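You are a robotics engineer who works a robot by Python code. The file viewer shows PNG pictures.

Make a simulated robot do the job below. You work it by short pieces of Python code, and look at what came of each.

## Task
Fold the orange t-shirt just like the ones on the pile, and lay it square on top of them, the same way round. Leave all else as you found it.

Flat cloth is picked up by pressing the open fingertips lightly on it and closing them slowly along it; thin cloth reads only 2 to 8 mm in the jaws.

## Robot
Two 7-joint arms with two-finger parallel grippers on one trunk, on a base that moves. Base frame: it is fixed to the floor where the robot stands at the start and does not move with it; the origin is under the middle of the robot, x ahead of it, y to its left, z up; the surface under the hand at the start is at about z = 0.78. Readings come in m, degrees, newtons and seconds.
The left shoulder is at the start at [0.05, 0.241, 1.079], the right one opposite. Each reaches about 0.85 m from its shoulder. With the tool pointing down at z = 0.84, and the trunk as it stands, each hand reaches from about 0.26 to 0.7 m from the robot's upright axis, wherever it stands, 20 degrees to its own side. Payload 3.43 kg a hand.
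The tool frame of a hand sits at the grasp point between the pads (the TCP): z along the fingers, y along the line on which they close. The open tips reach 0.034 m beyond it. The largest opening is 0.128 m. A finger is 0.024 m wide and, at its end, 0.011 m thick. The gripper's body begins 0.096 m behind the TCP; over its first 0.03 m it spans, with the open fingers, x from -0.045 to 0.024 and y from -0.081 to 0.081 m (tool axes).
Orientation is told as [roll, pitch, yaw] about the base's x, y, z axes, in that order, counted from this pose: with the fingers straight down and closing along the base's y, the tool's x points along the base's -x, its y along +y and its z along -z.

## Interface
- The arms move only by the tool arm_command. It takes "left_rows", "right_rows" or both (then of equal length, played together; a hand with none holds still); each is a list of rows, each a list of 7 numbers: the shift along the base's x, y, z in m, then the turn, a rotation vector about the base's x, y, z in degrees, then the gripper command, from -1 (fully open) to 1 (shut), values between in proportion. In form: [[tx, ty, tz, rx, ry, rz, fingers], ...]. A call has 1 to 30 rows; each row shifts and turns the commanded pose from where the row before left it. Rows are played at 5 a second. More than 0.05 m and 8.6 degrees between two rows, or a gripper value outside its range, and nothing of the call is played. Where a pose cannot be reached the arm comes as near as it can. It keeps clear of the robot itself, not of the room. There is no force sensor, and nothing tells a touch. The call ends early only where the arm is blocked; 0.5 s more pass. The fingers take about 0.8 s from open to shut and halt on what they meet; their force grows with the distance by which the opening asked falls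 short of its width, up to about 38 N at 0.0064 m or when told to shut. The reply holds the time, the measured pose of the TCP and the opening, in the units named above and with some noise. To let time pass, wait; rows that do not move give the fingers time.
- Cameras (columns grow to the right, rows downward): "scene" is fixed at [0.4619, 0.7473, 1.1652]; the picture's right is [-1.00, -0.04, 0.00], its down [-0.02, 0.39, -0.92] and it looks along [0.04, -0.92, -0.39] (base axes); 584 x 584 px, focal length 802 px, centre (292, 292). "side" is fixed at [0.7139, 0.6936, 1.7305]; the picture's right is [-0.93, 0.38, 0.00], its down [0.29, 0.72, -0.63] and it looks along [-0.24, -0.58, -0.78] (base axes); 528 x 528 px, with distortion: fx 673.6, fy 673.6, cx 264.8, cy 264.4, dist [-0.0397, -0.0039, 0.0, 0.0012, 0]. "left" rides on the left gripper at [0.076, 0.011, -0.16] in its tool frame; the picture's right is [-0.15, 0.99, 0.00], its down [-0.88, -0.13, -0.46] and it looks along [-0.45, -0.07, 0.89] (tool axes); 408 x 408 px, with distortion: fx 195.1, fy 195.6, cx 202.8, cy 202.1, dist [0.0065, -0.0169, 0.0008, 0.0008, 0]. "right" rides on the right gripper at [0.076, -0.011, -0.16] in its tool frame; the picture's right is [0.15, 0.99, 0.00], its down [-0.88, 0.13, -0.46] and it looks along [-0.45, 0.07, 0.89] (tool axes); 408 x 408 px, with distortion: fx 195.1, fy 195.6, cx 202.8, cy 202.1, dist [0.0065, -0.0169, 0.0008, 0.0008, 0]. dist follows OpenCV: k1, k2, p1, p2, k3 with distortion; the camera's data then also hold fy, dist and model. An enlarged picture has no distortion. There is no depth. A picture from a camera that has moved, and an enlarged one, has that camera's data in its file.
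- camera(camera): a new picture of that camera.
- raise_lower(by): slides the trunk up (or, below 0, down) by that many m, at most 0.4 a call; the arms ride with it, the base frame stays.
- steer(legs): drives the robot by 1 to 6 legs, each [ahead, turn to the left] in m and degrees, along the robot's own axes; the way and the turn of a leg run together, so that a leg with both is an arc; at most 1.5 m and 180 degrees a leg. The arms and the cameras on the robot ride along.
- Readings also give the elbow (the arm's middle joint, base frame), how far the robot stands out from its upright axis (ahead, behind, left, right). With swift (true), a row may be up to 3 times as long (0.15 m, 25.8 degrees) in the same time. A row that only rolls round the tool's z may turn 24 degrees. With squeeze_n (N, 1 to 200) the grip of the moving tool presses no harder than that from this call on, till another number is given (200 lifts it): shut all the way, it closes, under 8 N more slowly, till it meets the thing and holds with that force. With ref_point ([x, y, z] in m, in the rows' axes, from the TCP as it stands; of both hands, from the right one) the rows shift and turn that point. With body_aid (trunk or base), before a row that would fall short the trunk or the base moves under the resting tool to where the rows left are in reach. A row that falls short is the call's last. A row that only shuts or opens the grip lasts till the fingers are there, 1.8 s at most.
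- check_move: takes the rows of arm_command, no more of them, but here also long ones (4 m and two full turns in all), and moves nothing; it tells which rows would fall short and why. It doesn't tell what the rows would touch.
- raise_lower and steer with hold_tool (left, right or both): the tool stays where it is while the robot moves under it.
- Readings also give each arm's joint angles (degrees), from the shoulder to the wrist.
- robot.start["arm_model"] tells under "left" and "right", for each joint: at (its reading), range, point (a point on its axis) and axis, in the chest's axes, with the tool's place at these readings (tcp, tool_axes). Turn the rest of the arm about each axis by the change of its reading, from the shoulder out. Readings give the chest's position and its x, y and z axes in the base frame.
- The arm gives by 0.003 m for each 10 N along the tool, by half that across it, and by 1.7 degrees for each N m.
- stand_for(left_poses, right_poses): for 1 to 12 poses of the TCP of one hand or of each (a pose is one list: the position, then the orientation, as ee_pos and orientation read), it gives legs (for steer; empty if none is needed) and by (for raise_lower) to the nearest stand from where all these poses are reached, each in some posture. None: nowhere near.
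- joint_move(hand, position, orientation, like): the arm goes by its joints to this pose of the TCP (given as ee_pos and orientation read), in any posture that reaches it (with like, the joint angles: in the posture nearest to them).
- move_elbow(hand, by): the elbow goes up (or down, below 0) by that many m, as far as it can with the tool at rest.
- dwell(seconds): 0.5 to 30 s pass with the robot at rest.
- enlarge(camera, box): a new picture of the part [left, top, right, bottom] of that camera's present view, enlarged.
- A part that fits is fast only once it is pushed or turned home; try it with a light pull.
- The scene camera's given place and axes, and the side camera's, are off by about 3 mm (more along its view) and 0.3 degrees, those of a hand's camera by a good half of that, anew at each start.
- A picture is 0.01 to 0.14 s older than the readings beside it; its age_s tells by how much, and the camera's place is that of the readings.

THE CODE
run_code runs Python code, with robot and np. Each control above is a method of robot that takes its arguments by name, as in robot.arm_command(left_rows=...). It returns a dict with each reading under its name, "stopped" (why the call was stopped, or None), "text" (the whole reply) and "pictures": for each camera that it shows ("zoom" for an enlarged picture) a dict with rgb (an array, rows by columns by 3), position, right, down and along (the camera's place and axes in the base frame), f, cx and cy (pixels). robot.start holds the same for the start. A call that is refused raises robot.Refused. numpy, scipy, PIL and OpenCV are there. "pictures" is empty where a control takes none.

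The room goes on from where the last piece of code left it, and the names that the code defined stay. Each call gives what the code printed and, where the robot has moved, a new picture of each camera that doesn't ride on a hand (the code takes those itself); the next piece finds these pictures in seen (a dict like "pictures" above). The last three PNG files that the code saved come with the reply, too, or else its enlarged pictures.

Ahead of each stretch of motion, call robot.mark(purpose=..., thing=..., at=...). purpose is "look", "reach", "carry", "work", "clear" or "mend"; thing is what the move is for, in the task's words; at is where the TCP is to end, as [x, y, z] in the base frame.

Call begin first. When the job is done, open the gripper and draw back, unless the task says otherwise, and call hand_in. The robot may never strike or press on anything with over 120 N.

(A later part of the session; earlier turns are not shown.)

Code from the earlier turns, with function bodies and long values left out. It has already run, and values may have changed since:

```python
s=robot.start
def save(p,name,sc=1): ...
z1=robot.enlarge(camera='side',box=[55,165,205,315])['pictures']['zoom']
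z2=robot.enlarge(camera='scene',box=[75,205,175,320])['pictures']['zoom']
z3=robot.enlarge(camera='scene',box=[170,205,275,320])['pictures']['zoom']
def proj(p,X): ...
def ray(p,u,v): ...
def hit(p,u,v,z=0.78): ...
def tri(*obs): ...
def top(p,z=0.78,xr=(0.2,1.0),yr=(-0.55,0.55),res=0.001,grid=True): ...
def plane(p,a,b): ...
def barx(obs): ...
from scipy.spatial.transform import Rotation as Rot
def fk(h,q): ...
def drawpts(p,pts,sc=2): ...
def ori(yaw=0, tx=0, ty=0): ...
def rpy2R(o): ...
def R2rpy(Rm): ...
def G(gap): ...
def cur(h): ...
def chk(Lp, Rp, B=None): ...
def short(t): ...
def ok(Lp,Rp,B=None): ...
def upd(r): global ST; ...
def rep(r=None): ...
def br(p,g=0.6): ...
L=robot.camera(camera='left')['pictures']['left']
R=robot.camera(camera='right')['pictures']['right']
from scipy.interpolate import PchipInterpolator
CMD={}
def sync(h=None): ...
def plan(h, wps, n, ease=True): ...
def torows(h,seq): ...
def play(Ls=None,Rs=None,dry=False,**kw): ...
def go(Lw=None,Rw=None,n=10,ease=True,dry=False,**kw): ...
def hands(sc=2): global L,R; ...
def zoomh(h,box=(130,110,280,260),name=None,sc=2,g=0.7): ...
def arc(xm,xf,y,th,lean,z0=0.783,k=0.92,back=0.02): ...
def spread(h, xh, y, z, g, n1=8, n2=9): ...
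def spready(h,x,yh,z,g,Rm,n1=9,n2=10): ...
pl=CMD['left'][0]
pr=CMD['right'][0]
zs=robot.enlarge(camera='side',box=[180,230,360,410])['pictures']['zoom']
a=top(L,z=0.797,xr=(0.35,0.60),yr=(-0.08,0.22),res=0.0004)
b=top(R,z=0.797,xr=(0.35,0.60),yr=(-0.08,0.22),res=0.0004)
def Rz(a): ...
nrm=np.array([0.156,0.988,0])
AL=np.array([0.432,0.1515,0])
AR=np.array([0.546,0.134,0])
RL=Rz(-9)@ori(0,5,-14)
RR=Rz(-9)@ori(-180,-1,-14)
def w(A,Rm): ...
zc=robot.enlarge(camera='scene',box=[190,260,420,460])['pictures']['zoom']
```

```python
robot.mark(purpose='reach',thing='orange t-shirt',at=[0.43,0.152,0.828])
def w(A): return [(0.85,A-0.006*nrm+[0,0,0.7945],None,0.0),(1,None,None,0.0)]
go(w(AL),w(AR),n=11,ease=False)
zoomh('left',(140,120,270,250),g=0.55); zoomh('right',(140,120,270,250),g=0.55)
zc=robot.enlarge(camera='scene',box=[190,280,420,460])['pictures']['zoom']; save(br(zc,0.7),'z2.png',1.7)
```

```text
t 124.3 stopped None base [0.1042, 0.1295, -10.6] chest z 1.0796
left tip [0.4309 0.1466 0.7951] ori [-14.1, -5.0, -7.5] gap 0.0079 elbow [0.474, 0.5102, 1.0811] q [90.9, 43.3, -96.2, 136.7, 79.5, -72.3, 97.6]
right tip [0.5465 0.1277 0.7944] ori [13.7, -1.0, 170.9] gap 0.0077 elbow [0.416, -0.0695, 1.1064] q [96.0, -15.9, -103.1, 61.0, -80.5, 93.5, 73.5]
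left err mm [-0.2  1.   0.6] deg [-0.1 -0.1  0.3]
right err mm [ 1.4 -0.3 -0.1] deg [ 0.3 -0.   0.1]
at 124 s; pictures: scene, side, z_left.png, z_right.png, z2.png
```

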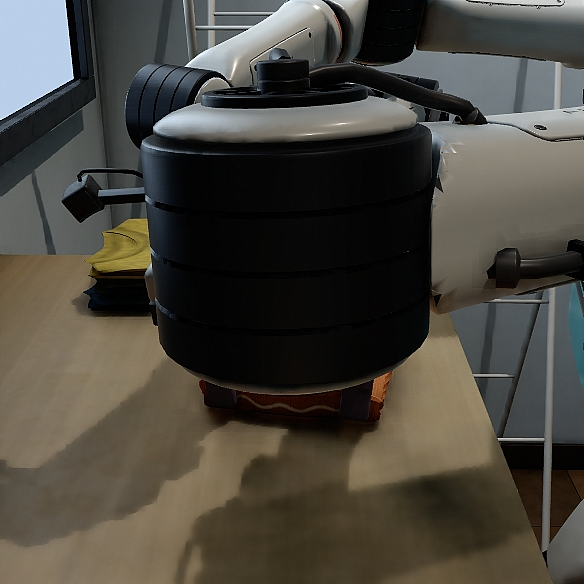

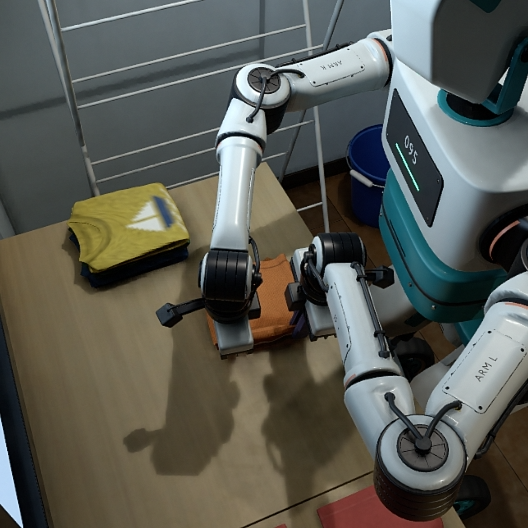

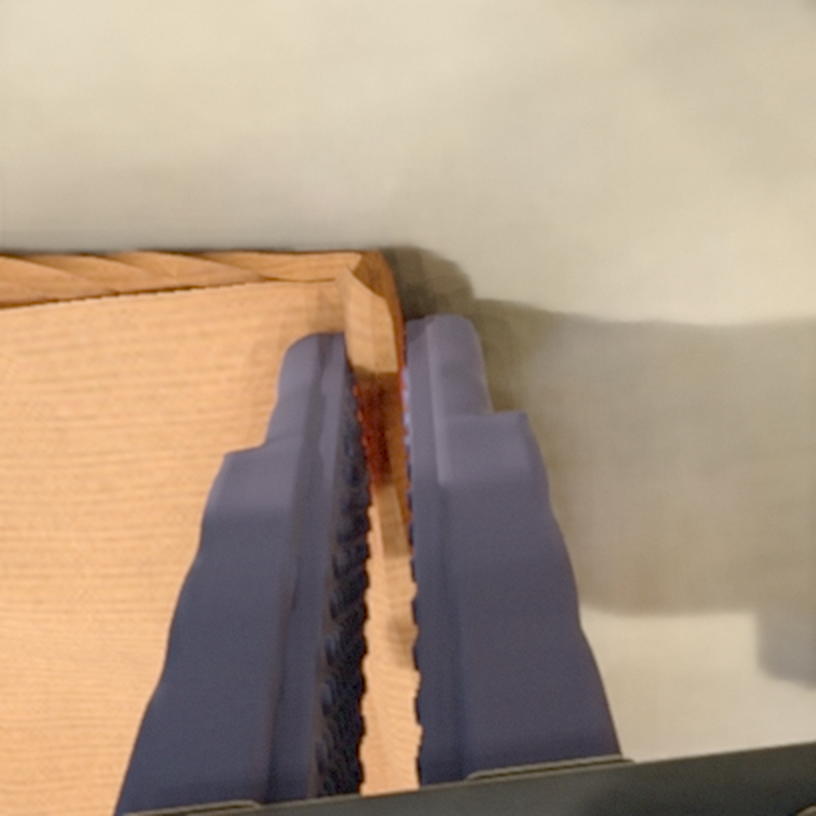

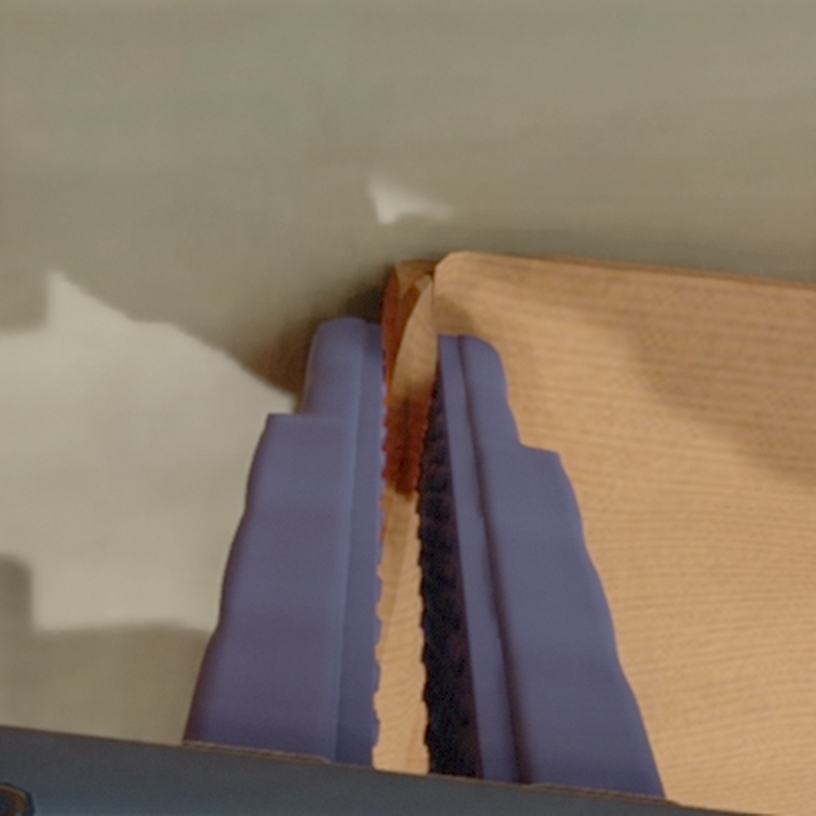

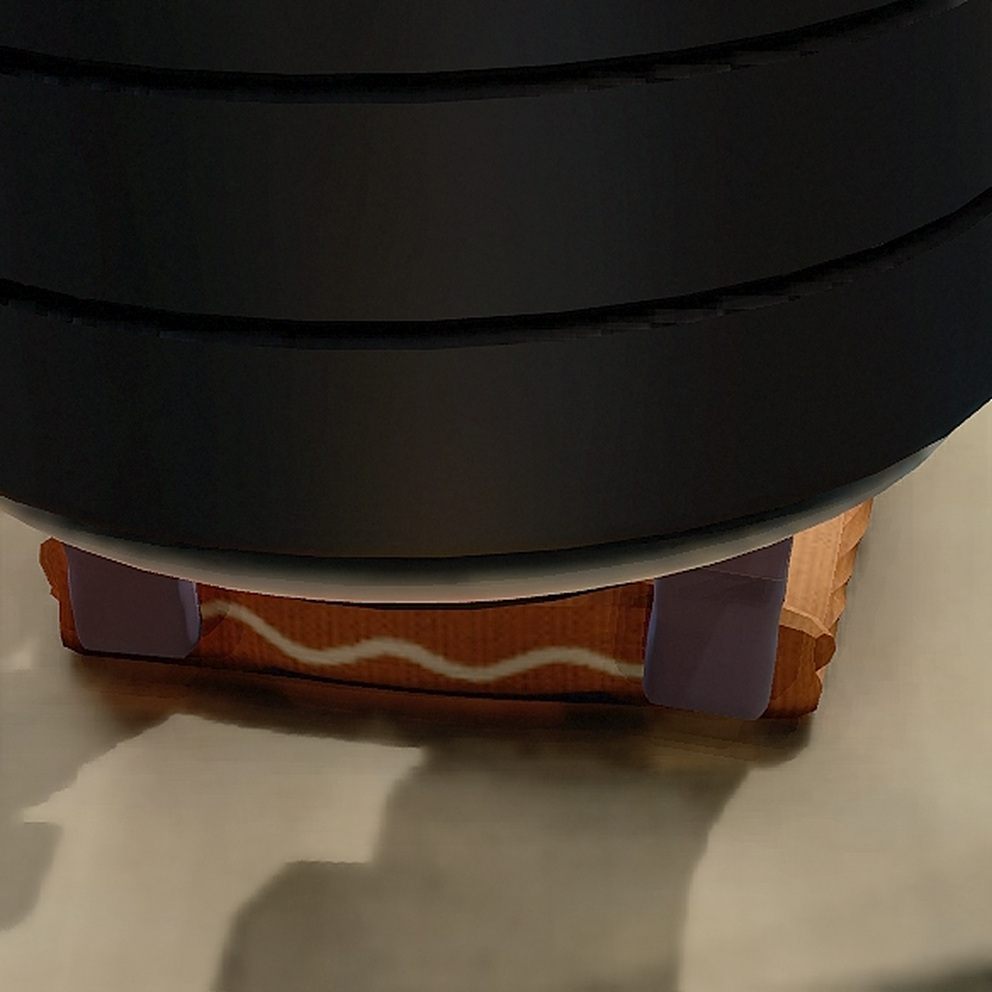

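```python
SC0=s['pictures']['scene']; SD0=s['pictures']['side']
def line3(p,a,b,q,c,d):
    n1,d1=plane(p,a,b); n2,d2=plane(q,c,d)
    return lambda z: np.linalg.solve(np.array([n1,n2,[0,0,1]]),[d1,d2,z]).round(3)
zz=robot.enlarge(camera='side',box=[20,0,360,220])['pictures']['zoom']; save(br(zz,0.7),'z1.png',2)
save(br(SC0,0.7)[0:330,150:584],'z2.png',2.5)
f=line3(SC0,(553,245),(502,425),SD0,(312,85),(335,15))
print('rear leg near end',[f(z) for z in (0.7,0.9,1.1,1.3)])
print(tri((SC0,566,173),(SD0,323,46)))
print('far end',tri((SC0,207,172),(SD0,63,29)),tri((SC0,207,172),(SD0,72,82)),tri((SC0,207,172),(SD0,77,107)))
```

```text
rear leg near end [array([ 0.063, -0.583,  0.7  ]), array([ 0.059, -0.516,  0.9  ]), array([ 0.055, -0.449,  1.1  ]), array([ 0.051, -0.381,  1.3  ])]
(array([ 0.07014686, -0.53582592,  0.83339969]), [0.0032, 0.0032])
far end (array([ 0.65933236, -0.88266772,  0.77106966]), [0.0577, 0.0577]) (array([ 0.65466797, -0.64248504,  0.80861812]), [0.0187, 0.0187]) (array([ 0.65131208, -0.53147788,  0.83030892]), [0.0039, 0.0039])
at 124 s; pictures: z1.png, z2.png
```

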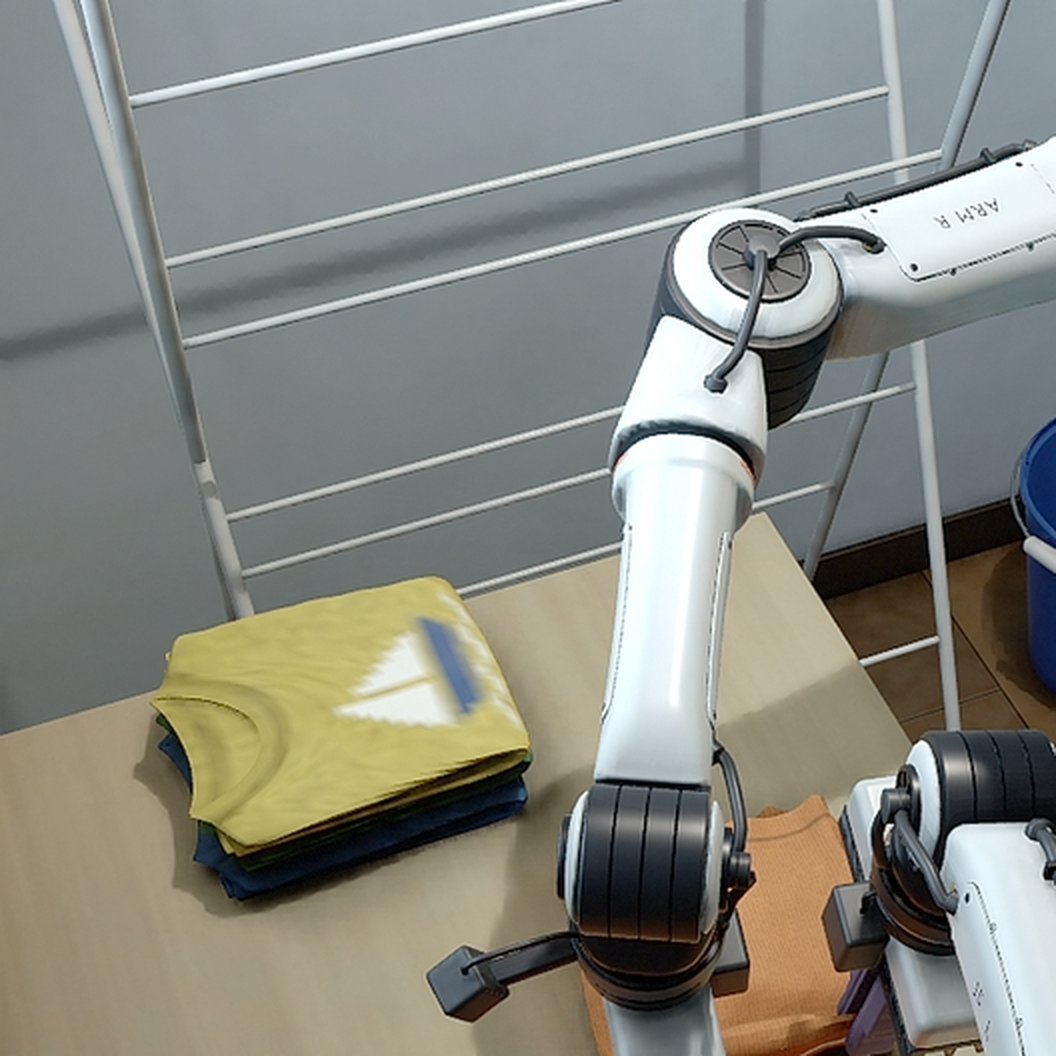

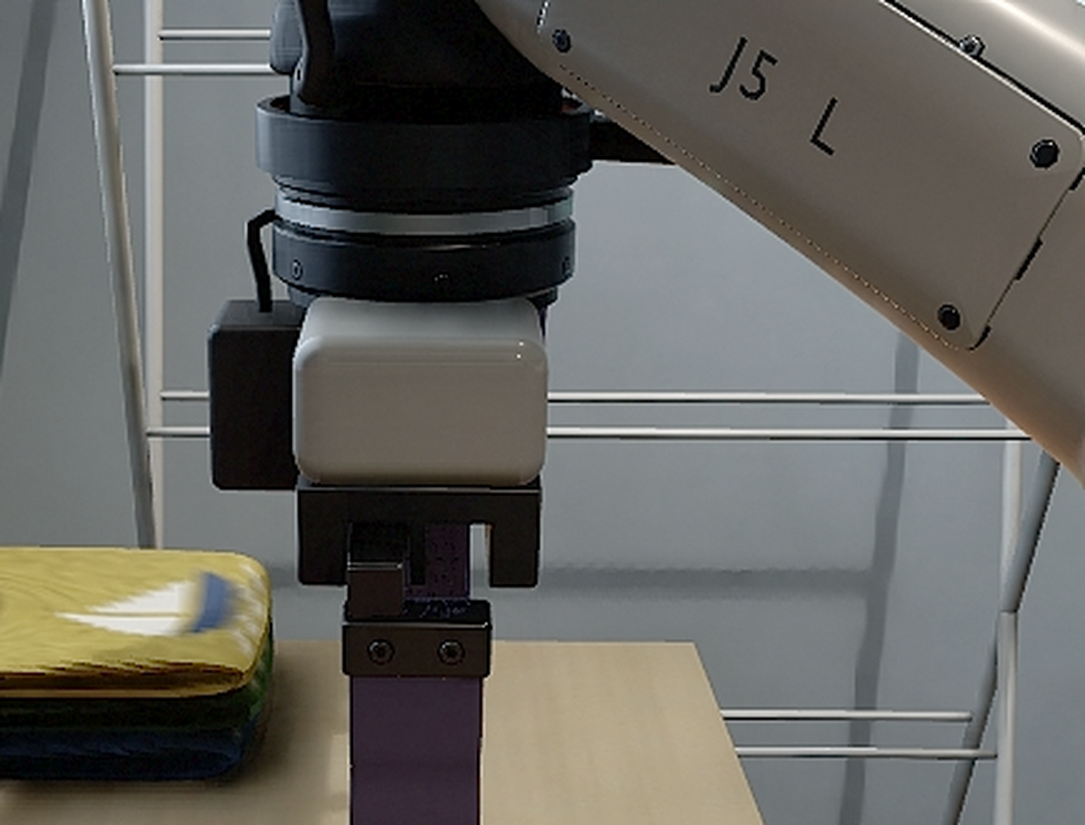

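```python
HALF=np.linalg.norm(CMD['right'][0][:2]-CMD['left'][0][:2])/2
C0=(CMD['right'][0]+CMD['left'][0])/2; print(C0,HALF)
def pair(C,psi,lam,half=None):
    half=half or HALF
    e=np.array([np.cos(np.radians(psi)),np.sin(np.radians(psi)),0]); C=np.array(C,float)
    return (C-half*e,Rz(psi)@ori(0,5,lam)),(C+half*e,Rz(psi)@ori(-180,-1,lam))
PS=[C0,-9.0,-14.0]
def pairgo(wps,n,gaps=None,dry=False,ease=True,**kw):
    global PS
    T=[0]+[w[0] for w in wps]; V=np.array([[*PS[0],PS[1],PS[2]]]+[[*w[1],w[2],w[3]] for w in wps])
    u=np.arange(1,n+1)/n
    if ease: u=np.clip(0.5*u+0.5*(3*u*u-2*u**3),0,1)
    X=PchipInterpolator(T,V)(u); gs=np.interp(u,T,[CMD['left'][2]]+list(gaps)) if gaps is not None else np.zeros(n)
    Ls=[];Rs=[]
    for x,g in zip(X,gs):
        a,b=pair(x[:3],x[3],x[4]); Ls.append((*a,g)); Rs.append((*b,g))
    r=play(Ls,Rs,dry,**kw)
    if r is not None: PS=[X[-1][:3],X[-1][3],X[-1][4]]
    return r
robot.mark(purpose='carry',thing='orange t-shirt',at=[0.50,0.03,1.07])
pairgo([(0.4,(0.482,0.10,0.89),-9,-6),(0.75,(0.478,0.055,0.975),-12,0),(1,(0.495,0.03,1.03),-22,6)],n=16)
zc=robot.enlarge(camera='scene',box=[130,40,470,380])['pictures']['zoom']; save(br(zc,0.6),'z2.png',1.7)
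hands()
```

```text
[0.488064 0.136822 0.7945  ] 0.05766769026066502
t 128.0 stopped None base [0.1042, 0.1295, -10.6] chest z 1.0792
left tip [0.4414 0.0522 1.0302] ori [6.1, -5.3, -22.5] gap 0.0075 elbow [0.4564, 0.3292, 1.2504] q [123.2, 6.9, -83.1, 94.8, 117.6, -102.1, 79.9]
right tip [0.5498 0.0067 1.0309] ori [-5.9, -1.0, 158.3] gap 0.0074 elbow [0.3638, -0.2398, 1.2025] q [114.3, 17.9, -84.0, 78.9, -66.6, 101.5, 76.8]
left err mm [-0.2  0.6  0.2] deg [-0.1 -0.3  0. ]
right err mm [ 1.4 -1.7  0.9] deg [-0.1  0.   0.2]
at 129 s; pictures: scene, side, z2.png, l.png, r.png
```

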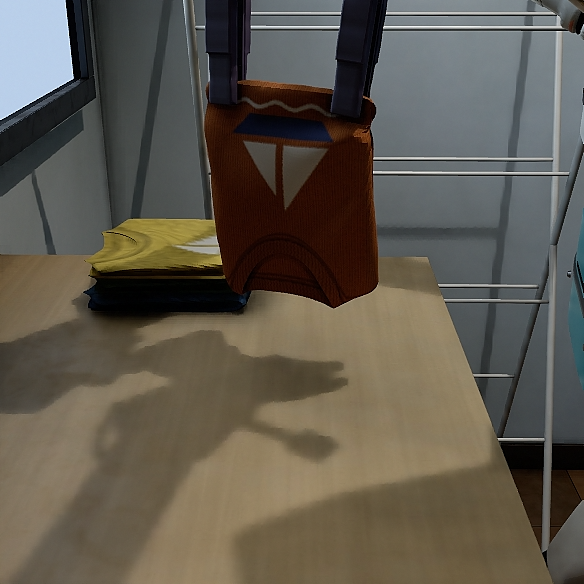

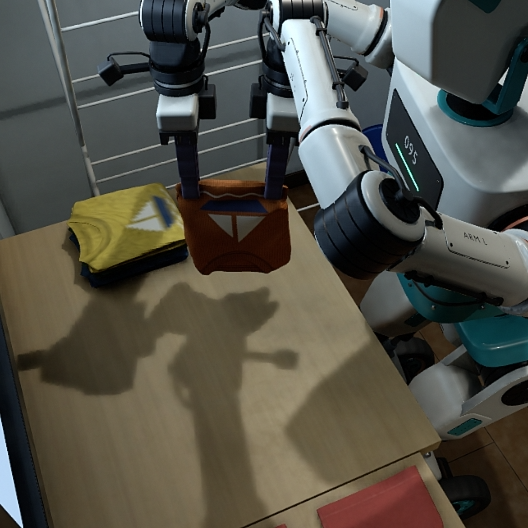

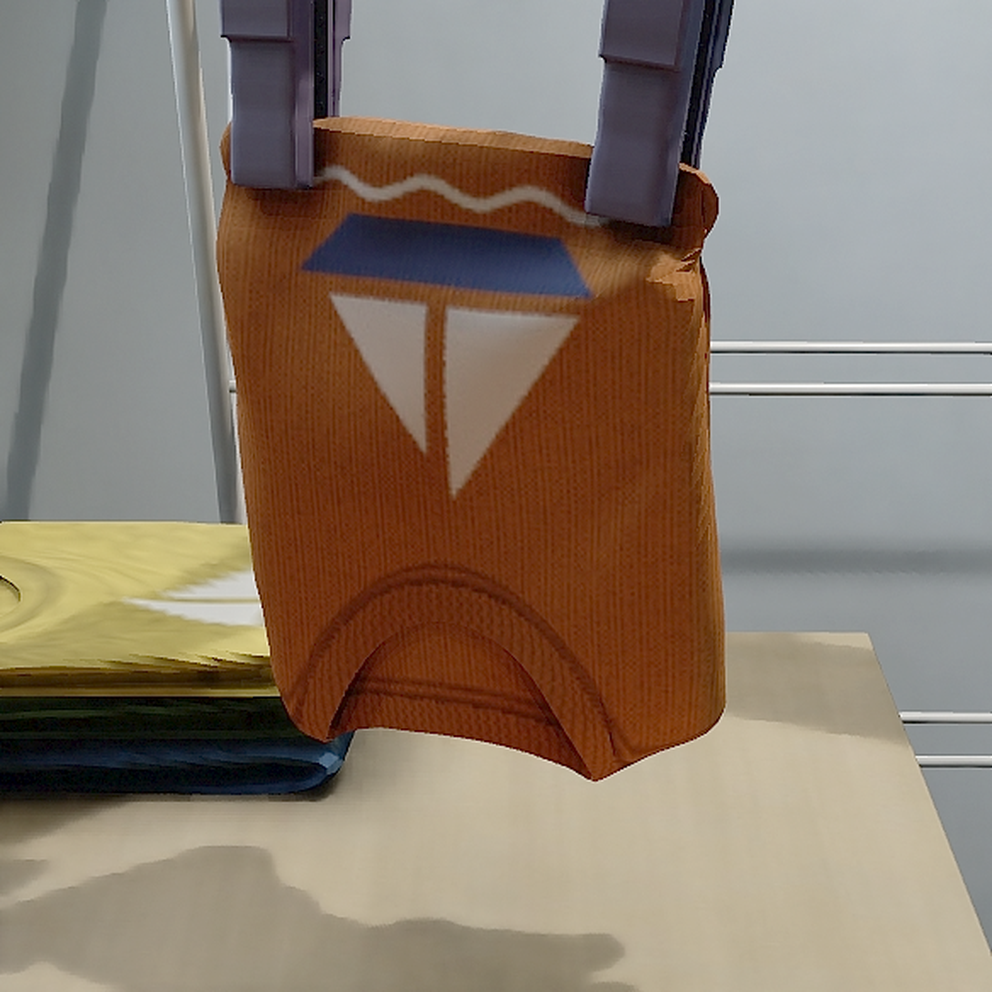

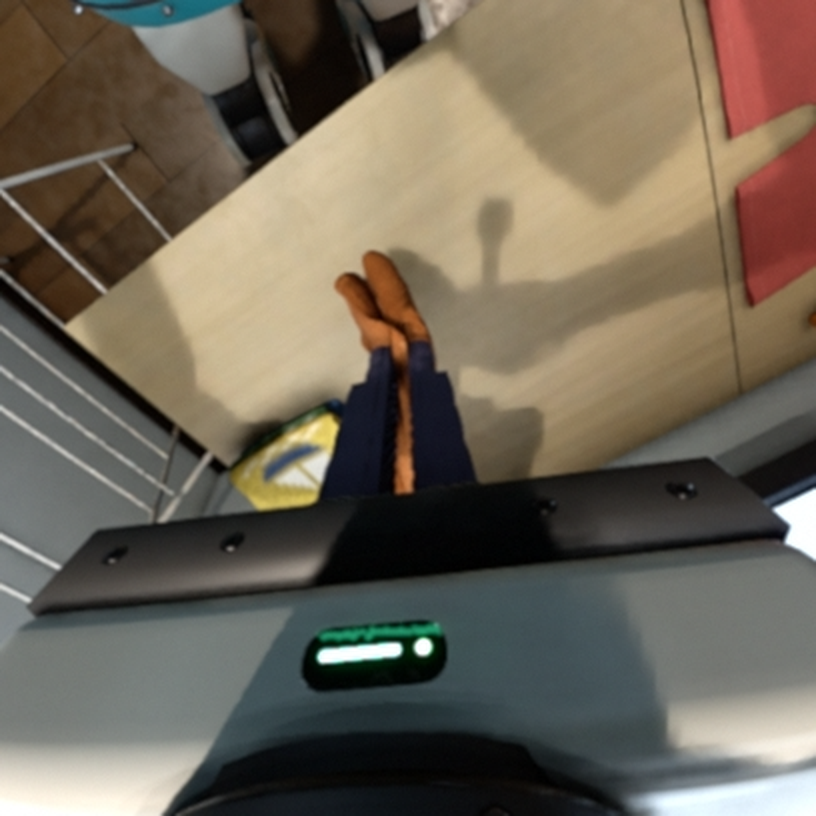

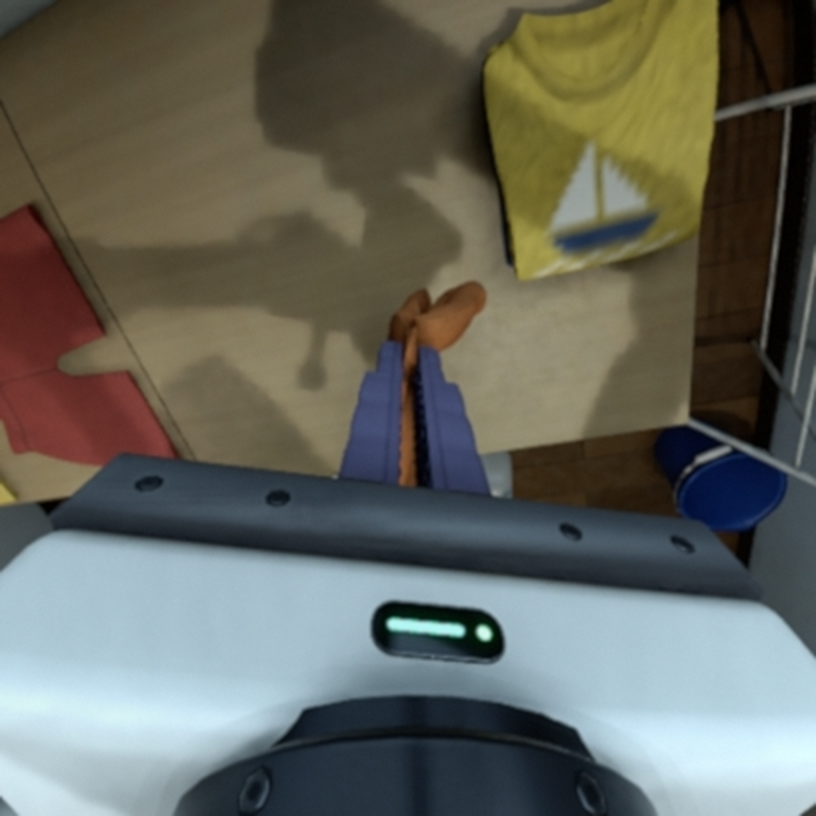

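```python
SC=seen['scene']; SD=seen['side']
zs=robot.enlarge(camera='side',box=[160,160,310,310])['pictures']['zoom']; save(br(zs,0.6),'z1.png',1.8)
zr=robot.enlarge(camera='right',box=[225,0,385,160])['pictures']['zoom']
save(top(R,z=0.84,xr=(0.50,0.78),yr=(-0.28,-0.03),res=0.0003),'t2.png')
print('collar tip a',tri((zc,598/1.7,780/1.7),(SD,267,273)))
print('collar tip b',tri((zc,330/1.7,741/1.7),(SD,206,275)))
print('sail',tri((zc,454/1.7,499/1.7),(SD,239,243)))
print('pile corner near fold',tri((R,520/2,279/2),(z1,803/1.7,437/1.7),(z3,710/1.7,550/1.7)))
print('pile sail',tri((R,591/2,141/2),(z1,422/1.7,368/1.7),(z3,58/1.7,350/1.7)))
print('pile collar',tri((R,522/2,15/2),(z1,147/1.7,570/1.7),(z2,146/1.7,481/1.7)))
```

```text
collar tip a (array([0.4500461 , 0.05399087, 0.85344148]), [0.0005, 0.0005])
collar tip b (array([0.54258124, 0.01478939, 0.84793623]), [0.0011, 0.0011])
sail (array([0.49625953, 0.05210884, 0.94731885]), [0.0008, 0.0008])
pile corner near fold (array([ 0.54376261, -0.08109101,  0.83854371]), [0.0014, 0.0014, 0.0028])
pile sail (array([ 0.64002806, -0.14641879,  0.8411155 ]), [0.0028, 0.0018, 0.0029])
pile collar (array([ 0.7331941 , -0.10395938,  0.83604134]), [0.0034, 0.0021, 0.0031])
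at 129 s; pictures: z1.png, t2.png
```

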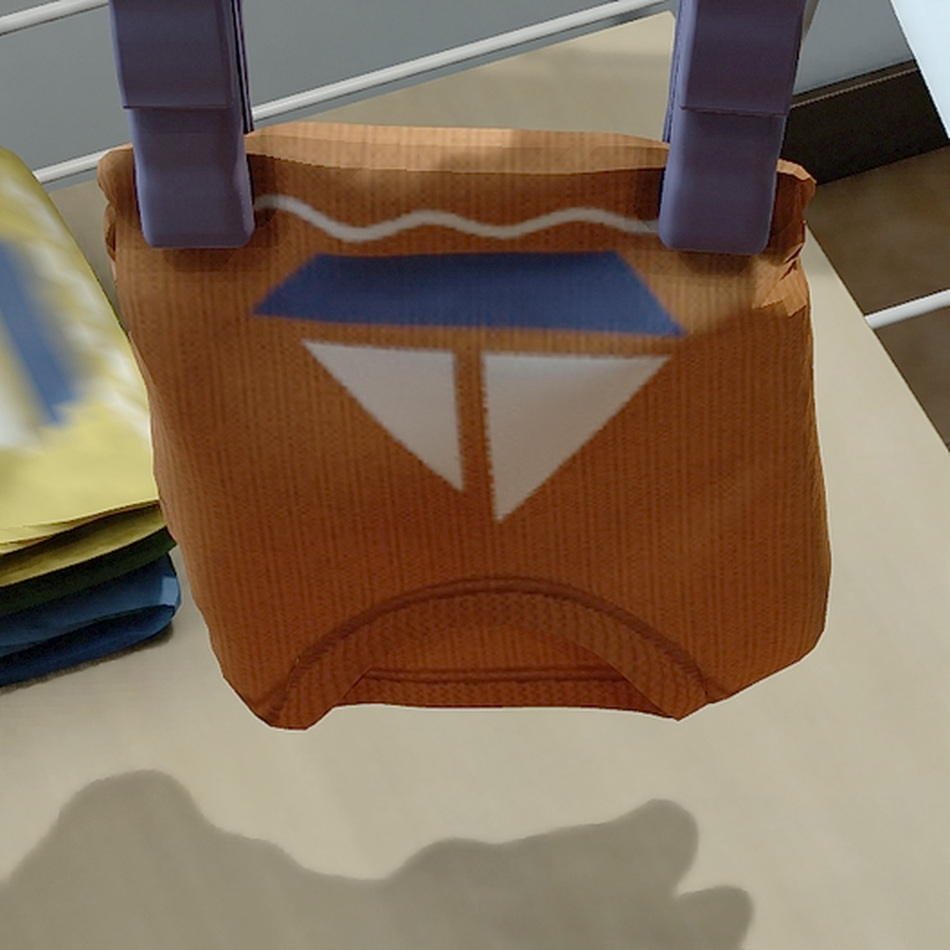

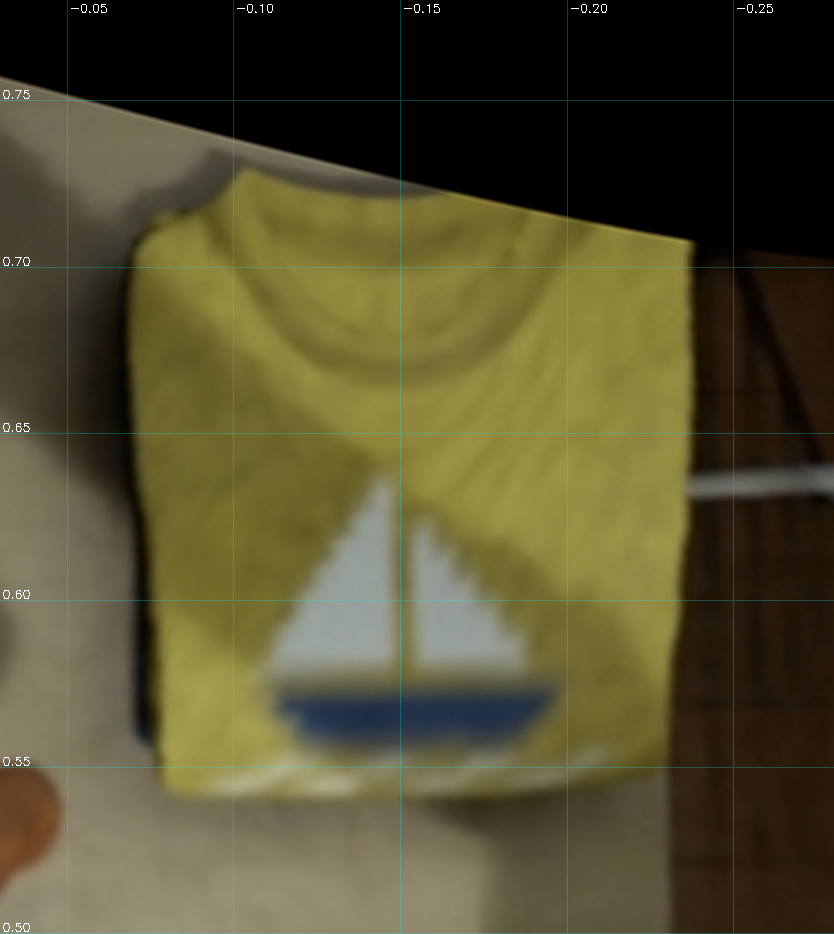

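```python
robot.mark(purpose='carry',thing='orange t-shirt',at=[0.735,-0.06,1.075])
pairgo([(0.5,(0.635,0.0,1.05),-58,25),(1,(0.75,-0.06,1.05),-89,42)],n=20)
zc=robot.enlarge(camera='scene',box=[0,20,300,320])['pictures']['zoom']; save(br(zc,0.6),'z2.png',1.7)
hands()
```

```text
t 132.9 stopped None base [0.1042, 0.1295, -10.6] chest z 1.0799
left tip [ 0.7474 -0.0033  1.0506] ori [42.4, -3.8, -92.5] gap 0.0072 elbow [0.4712, 0.3002, 1.2214] q [117.9, 2.7, -99.5, 67.9, 78.8, -78.0, -13.3]
right tip [ 0.7526 -0.1186  1.0509] ori [-41.9, -0.9, 91.6] gap 0.0073 elbow [0.3375, -0.3008, 1.1856] q [113.0, 30.1, -93.7, 79.5, -97.4, 67.8, 130.9]
left err mm [-1.6 -0.9  0.6] deg [-0.1 -0.3 -0.1]
right err mm [ 1.6 -0.9  0.9] deg [ 0.2  0.1 -0.1]
at 134 s; pictures: scene, side, z2.png, l.png, r.png
```

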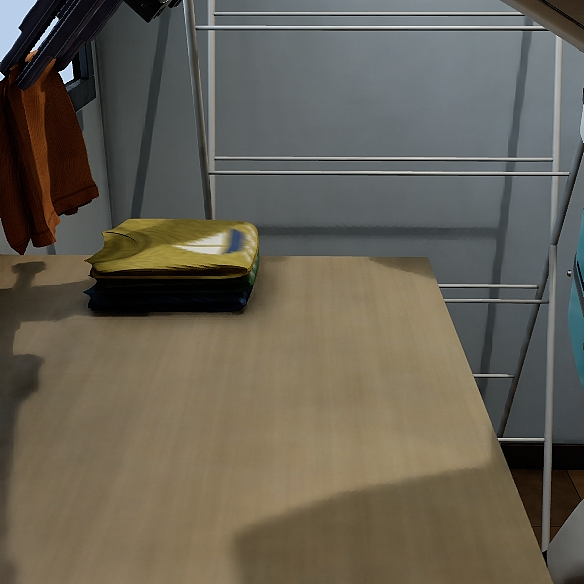

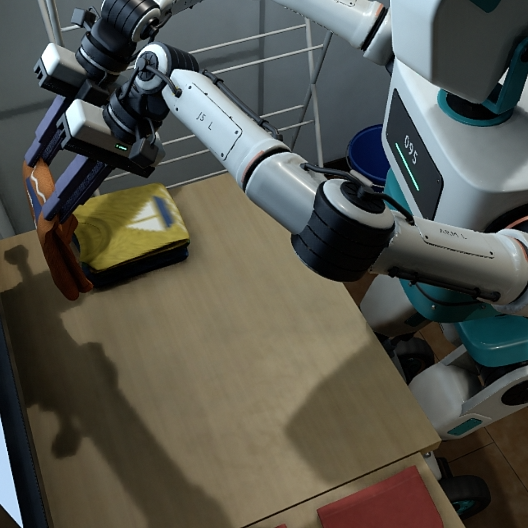

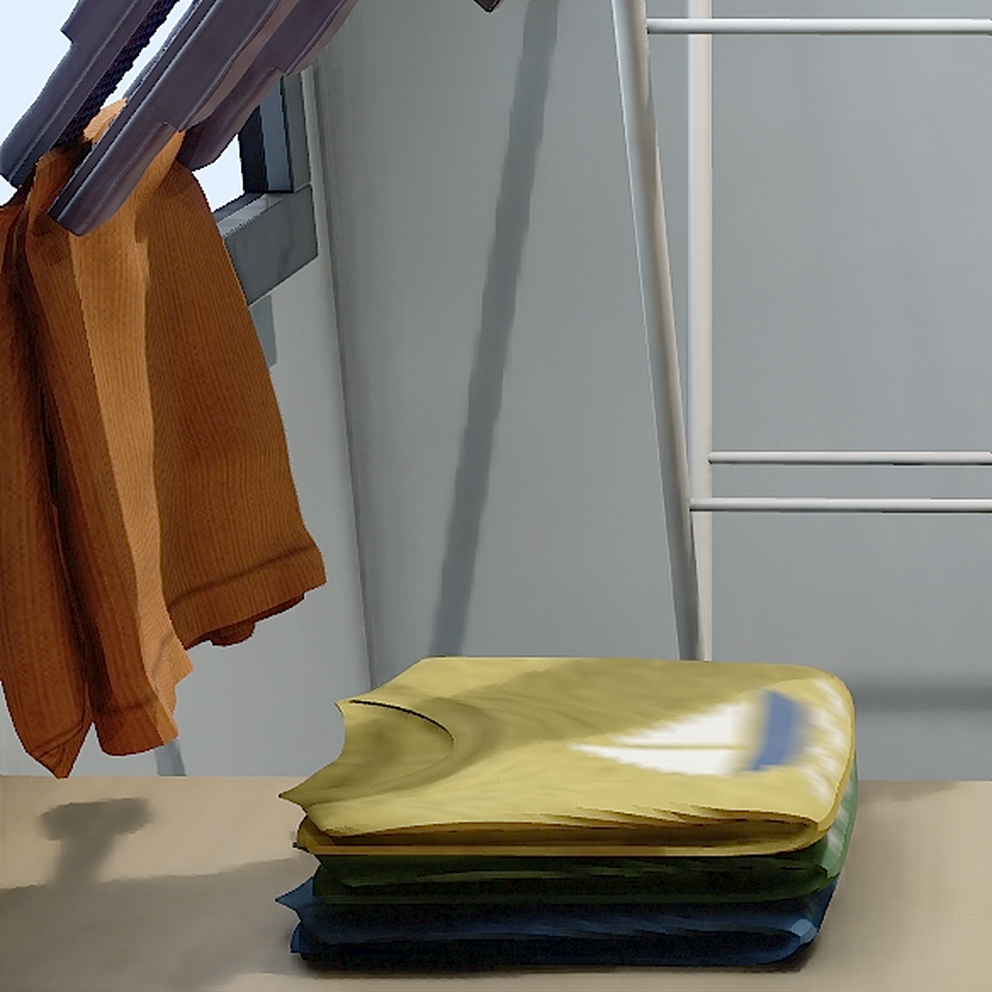

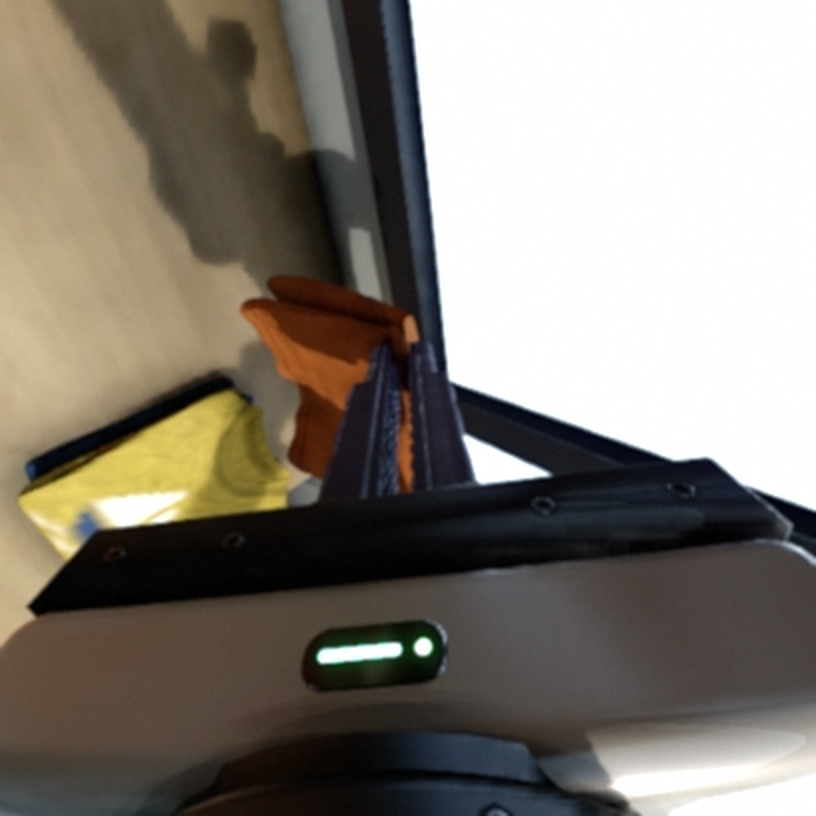

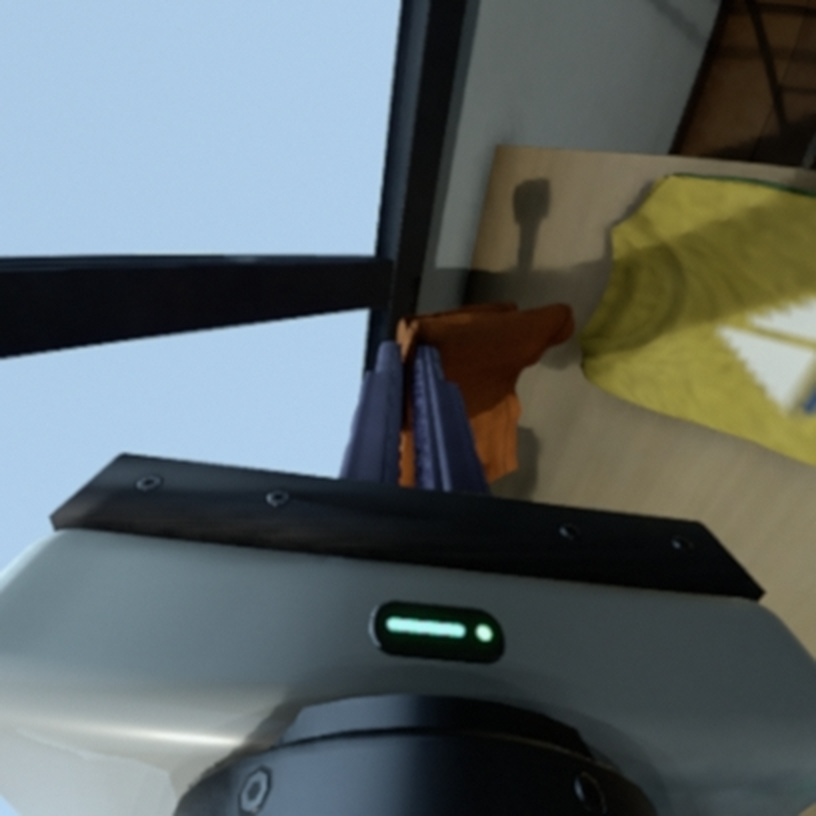

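```python
print('hem right',tri((zc,325/1.7,585/1.7),(R,572/2,330/2)))
print('hem left',tri((zc,175/1.7,740/1.7),(L,243/2,309/2)))
print('shoulder left',tri((zc,32/1.7,755/1.7),(L,268/2,283/2)))
robot.mark(purpose='carry',thing='orange t-shirt',at=[0.535,-0.212,0.89])
r=upd(robot.move_elbow(hand='right',by=-0.16)); rep(); print(r['text'][:200])
```

```text
hem right (array([ 0.72046079, -0.12861586,  0.90433099]), [0.0001, 0.0001])
hem left (array([0.72794488, 0.01287421, 0.89803182]), [0.0004, 0.0004])
shoulder left (array([0.75993105, 0.026191  , 0.89618958]), [0.0065, 0.0065])
t 135.9 stopped None base [0.1042, 0.1295, -10.6] chest z 1.0802
left tip [ 0.7466 -0.002   1.0513] ori [42.5, -3.8, -92.4] gap 0.0072 elbow [0.4665, 0.3005, 1.2237] q [118.3, 2.7, -100.0, 67.9, 79.3, -77.7, -13.1]
right tip [ 0.7522 -0.1187  1.0507] ori [-41.9, -1.0, 91.8] gap 0.0073 elbow [0.3931, -0.231, 1.0304] q [77.7, 12.5, -31.3, 79.5, -143.4, 101.2, 111.6]
t: 135.9
left_ee_pos: [0.7237, 0.0006, 1.0763]
left_orientation: [42.5, -3.8, -92.4]
left_finger_gap: 0.0072
left_joint angles: [118.3, 2.7, -100.0, 67.9, 79.3, -77.7, -13.1]
left_elbow: [0.4665, 0.30
at 136 s; pictures: scene, side
```

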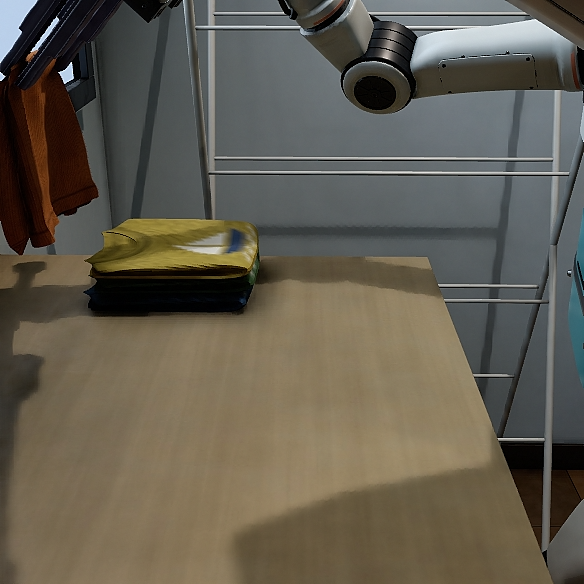

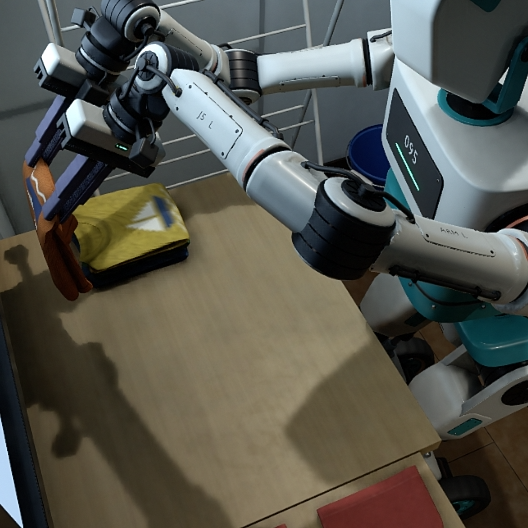

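```python
robot.mark(purpose='carry',thing='orange t-shirt',at=[0.535,-0.212,0.89])
pairgo([(0.45,(0.760,-0.150,1.025),-89,44),(0.65,(0.757,-0.153,0.988),-89,44),(1,(0.698,-0.153,0.978),-89,43)],n=17)
zc=robot.enlarge(camera='scene',box=[20,70,280,330])['pictures']['zoom']; save(br(zc,0.6),'z2.png',1.7)
hands()
```

```text
t 140.7 stopped None base [0.1042, 0.1295, -10.6] chest z 1.079
left tip [ 0.6975 -0.0942  0.977 ] ori [43.6, -4.1, -92.3] gap 0.0072 elbow [0.4747, 0.2233, 1.1354] q [100.8, -11.9, -85.9, 62.5, 55.9, -87.6, -6.3]
right tip [ 0.6998 -0.2112  0.978 ] ori [-43.0, -1.0, 92.0] gap 0.0073 elbow [0.3148, -0.3224, 0.9753] q [62.9, 33.9, -30.4, 97.7, -132.4, 93.5, 111.9]
left err mm [ 0.5  1.1 -1. ] deg [-0.5 -0.5  0.1]
right err mm [ 0.8 -0.5  0. ] deg [0.3 0.  0.3]
at 141 s; pictures: scene, side, z2.png, l.png, r.png
```

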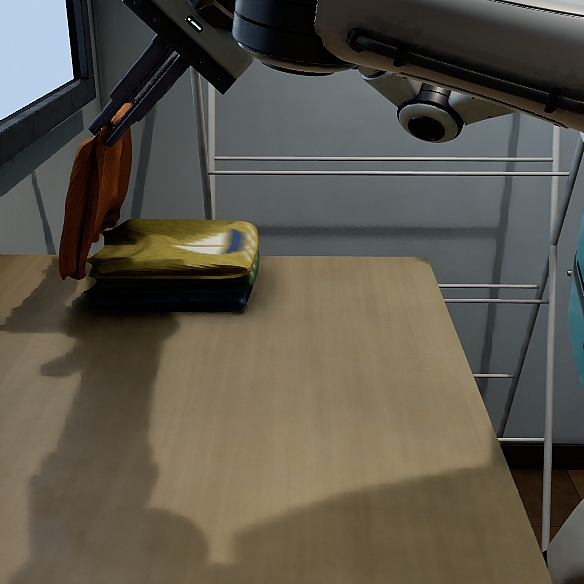

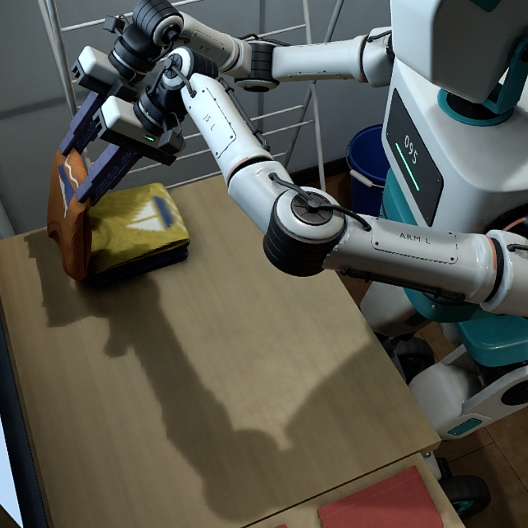

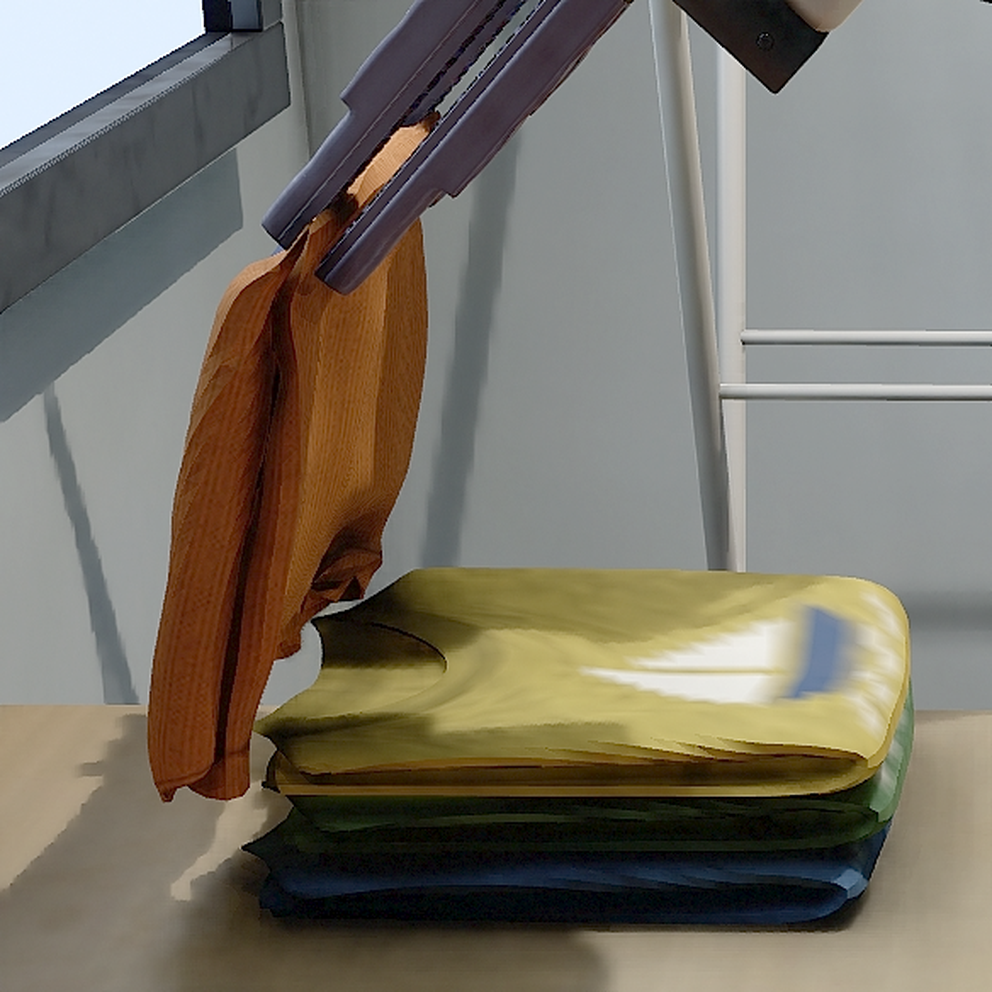

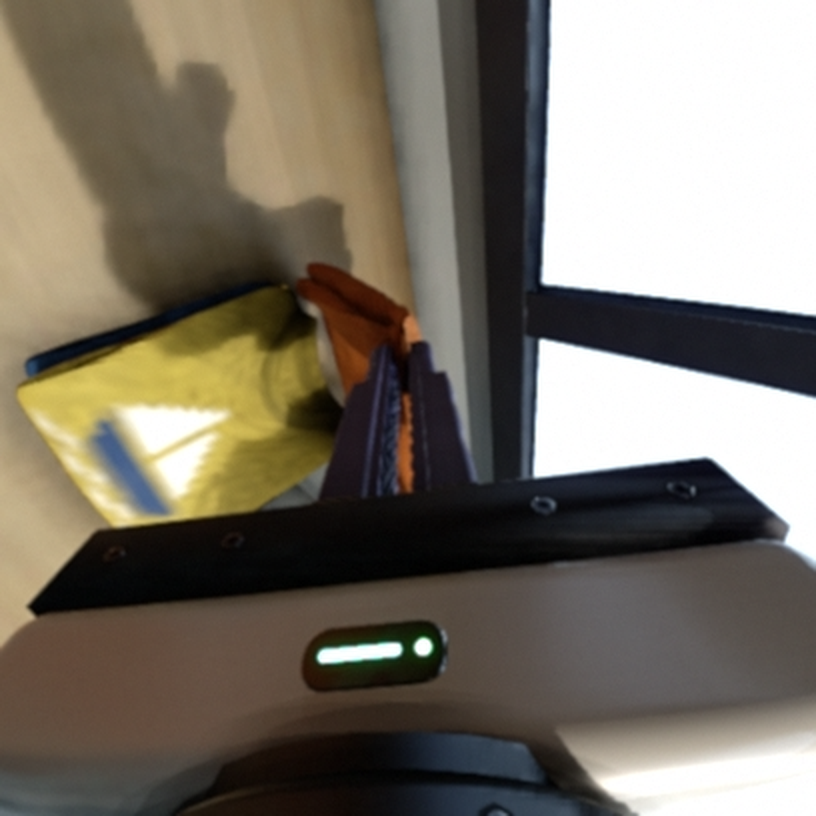

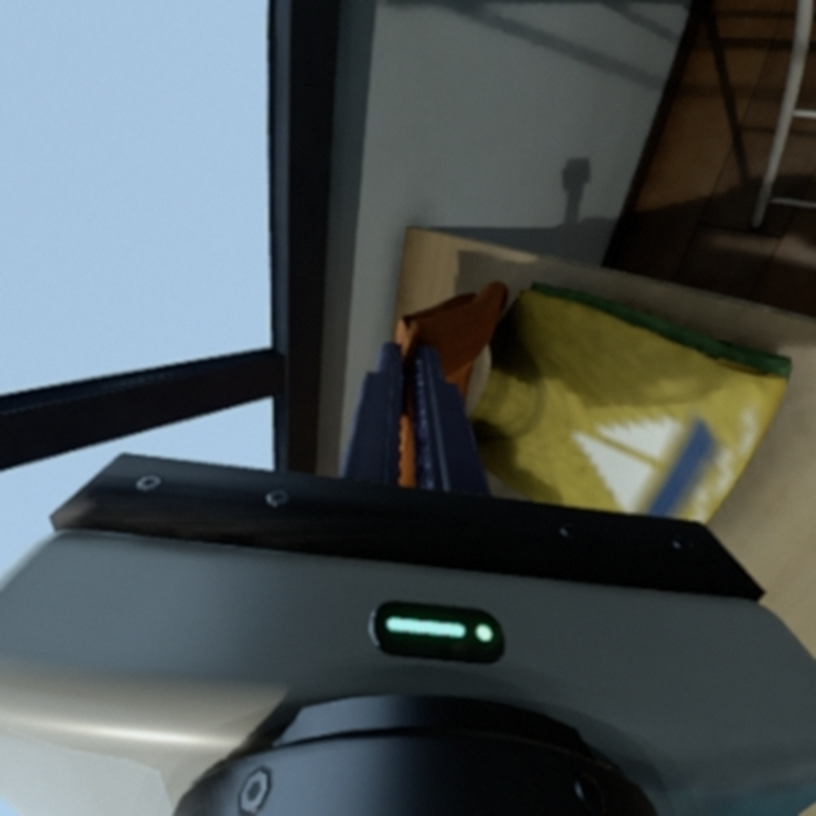

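```python
robot.mark(purpose='carry',thing='orange t-shirt',at=[0.535,-0.212,0.89])
pairgo([(0.3,(0.66,-0.153,0.965),-89,43),(0.62,(0.617,-0.1535,0.932),-89,43),(1,(0.574,-0.154,0.882),-89,43)],n=15)
zc=robot.enlarge(camera='scene',box=[50,120,280,350])['pictures']['zoom']; save(br(zc,0.6),'z2.png',1.7)
zs=robot.enlarge(camera='side',box=[45,150,205,310])['pictures']['zoom']; save(br(zs,0.7),'z1.png',1.8)
hands()
save(np.hstack([br(L,0.7),br(R,0.7)]),'lr.png',1.7)
save(br(zc,0.6),'z2.png',1.7); save(br(zs,0.7),'z1.png',1.8)
```

```text
t 144.4 stopped None base [0.1042, 0.1295, -10.6] chest z 1.0785
left tip [ 0.5728 -0.0959  0.8826] ori [43.3, -3.9, -92.3] gap 0.0072 elbow [0.4751, 0.2149, 1.0943] q [93.0, -13.4, -92.6, 86.1, 50.8, -97.2, 18.0]
right tip [ 0.5765 -0.2113  0.8813] ori [-43.3, -1.0, 91.9] gap 0.0073 elbow [0.1854, -0.3709, 0.9183] q [32.4, 50.9, -20.2, 128.3, -131.7, 86.8, 122.0]
left err mm [-0.2  0.4  0.6] deg [-0.3 -0.2  0.1]
right err mm [ 1.5  0.4 -0.7] deg [ 0.3 -0.3  0.2]
at 144 s; pictures: scene, side, lr.png, z2.png, z1.png
```

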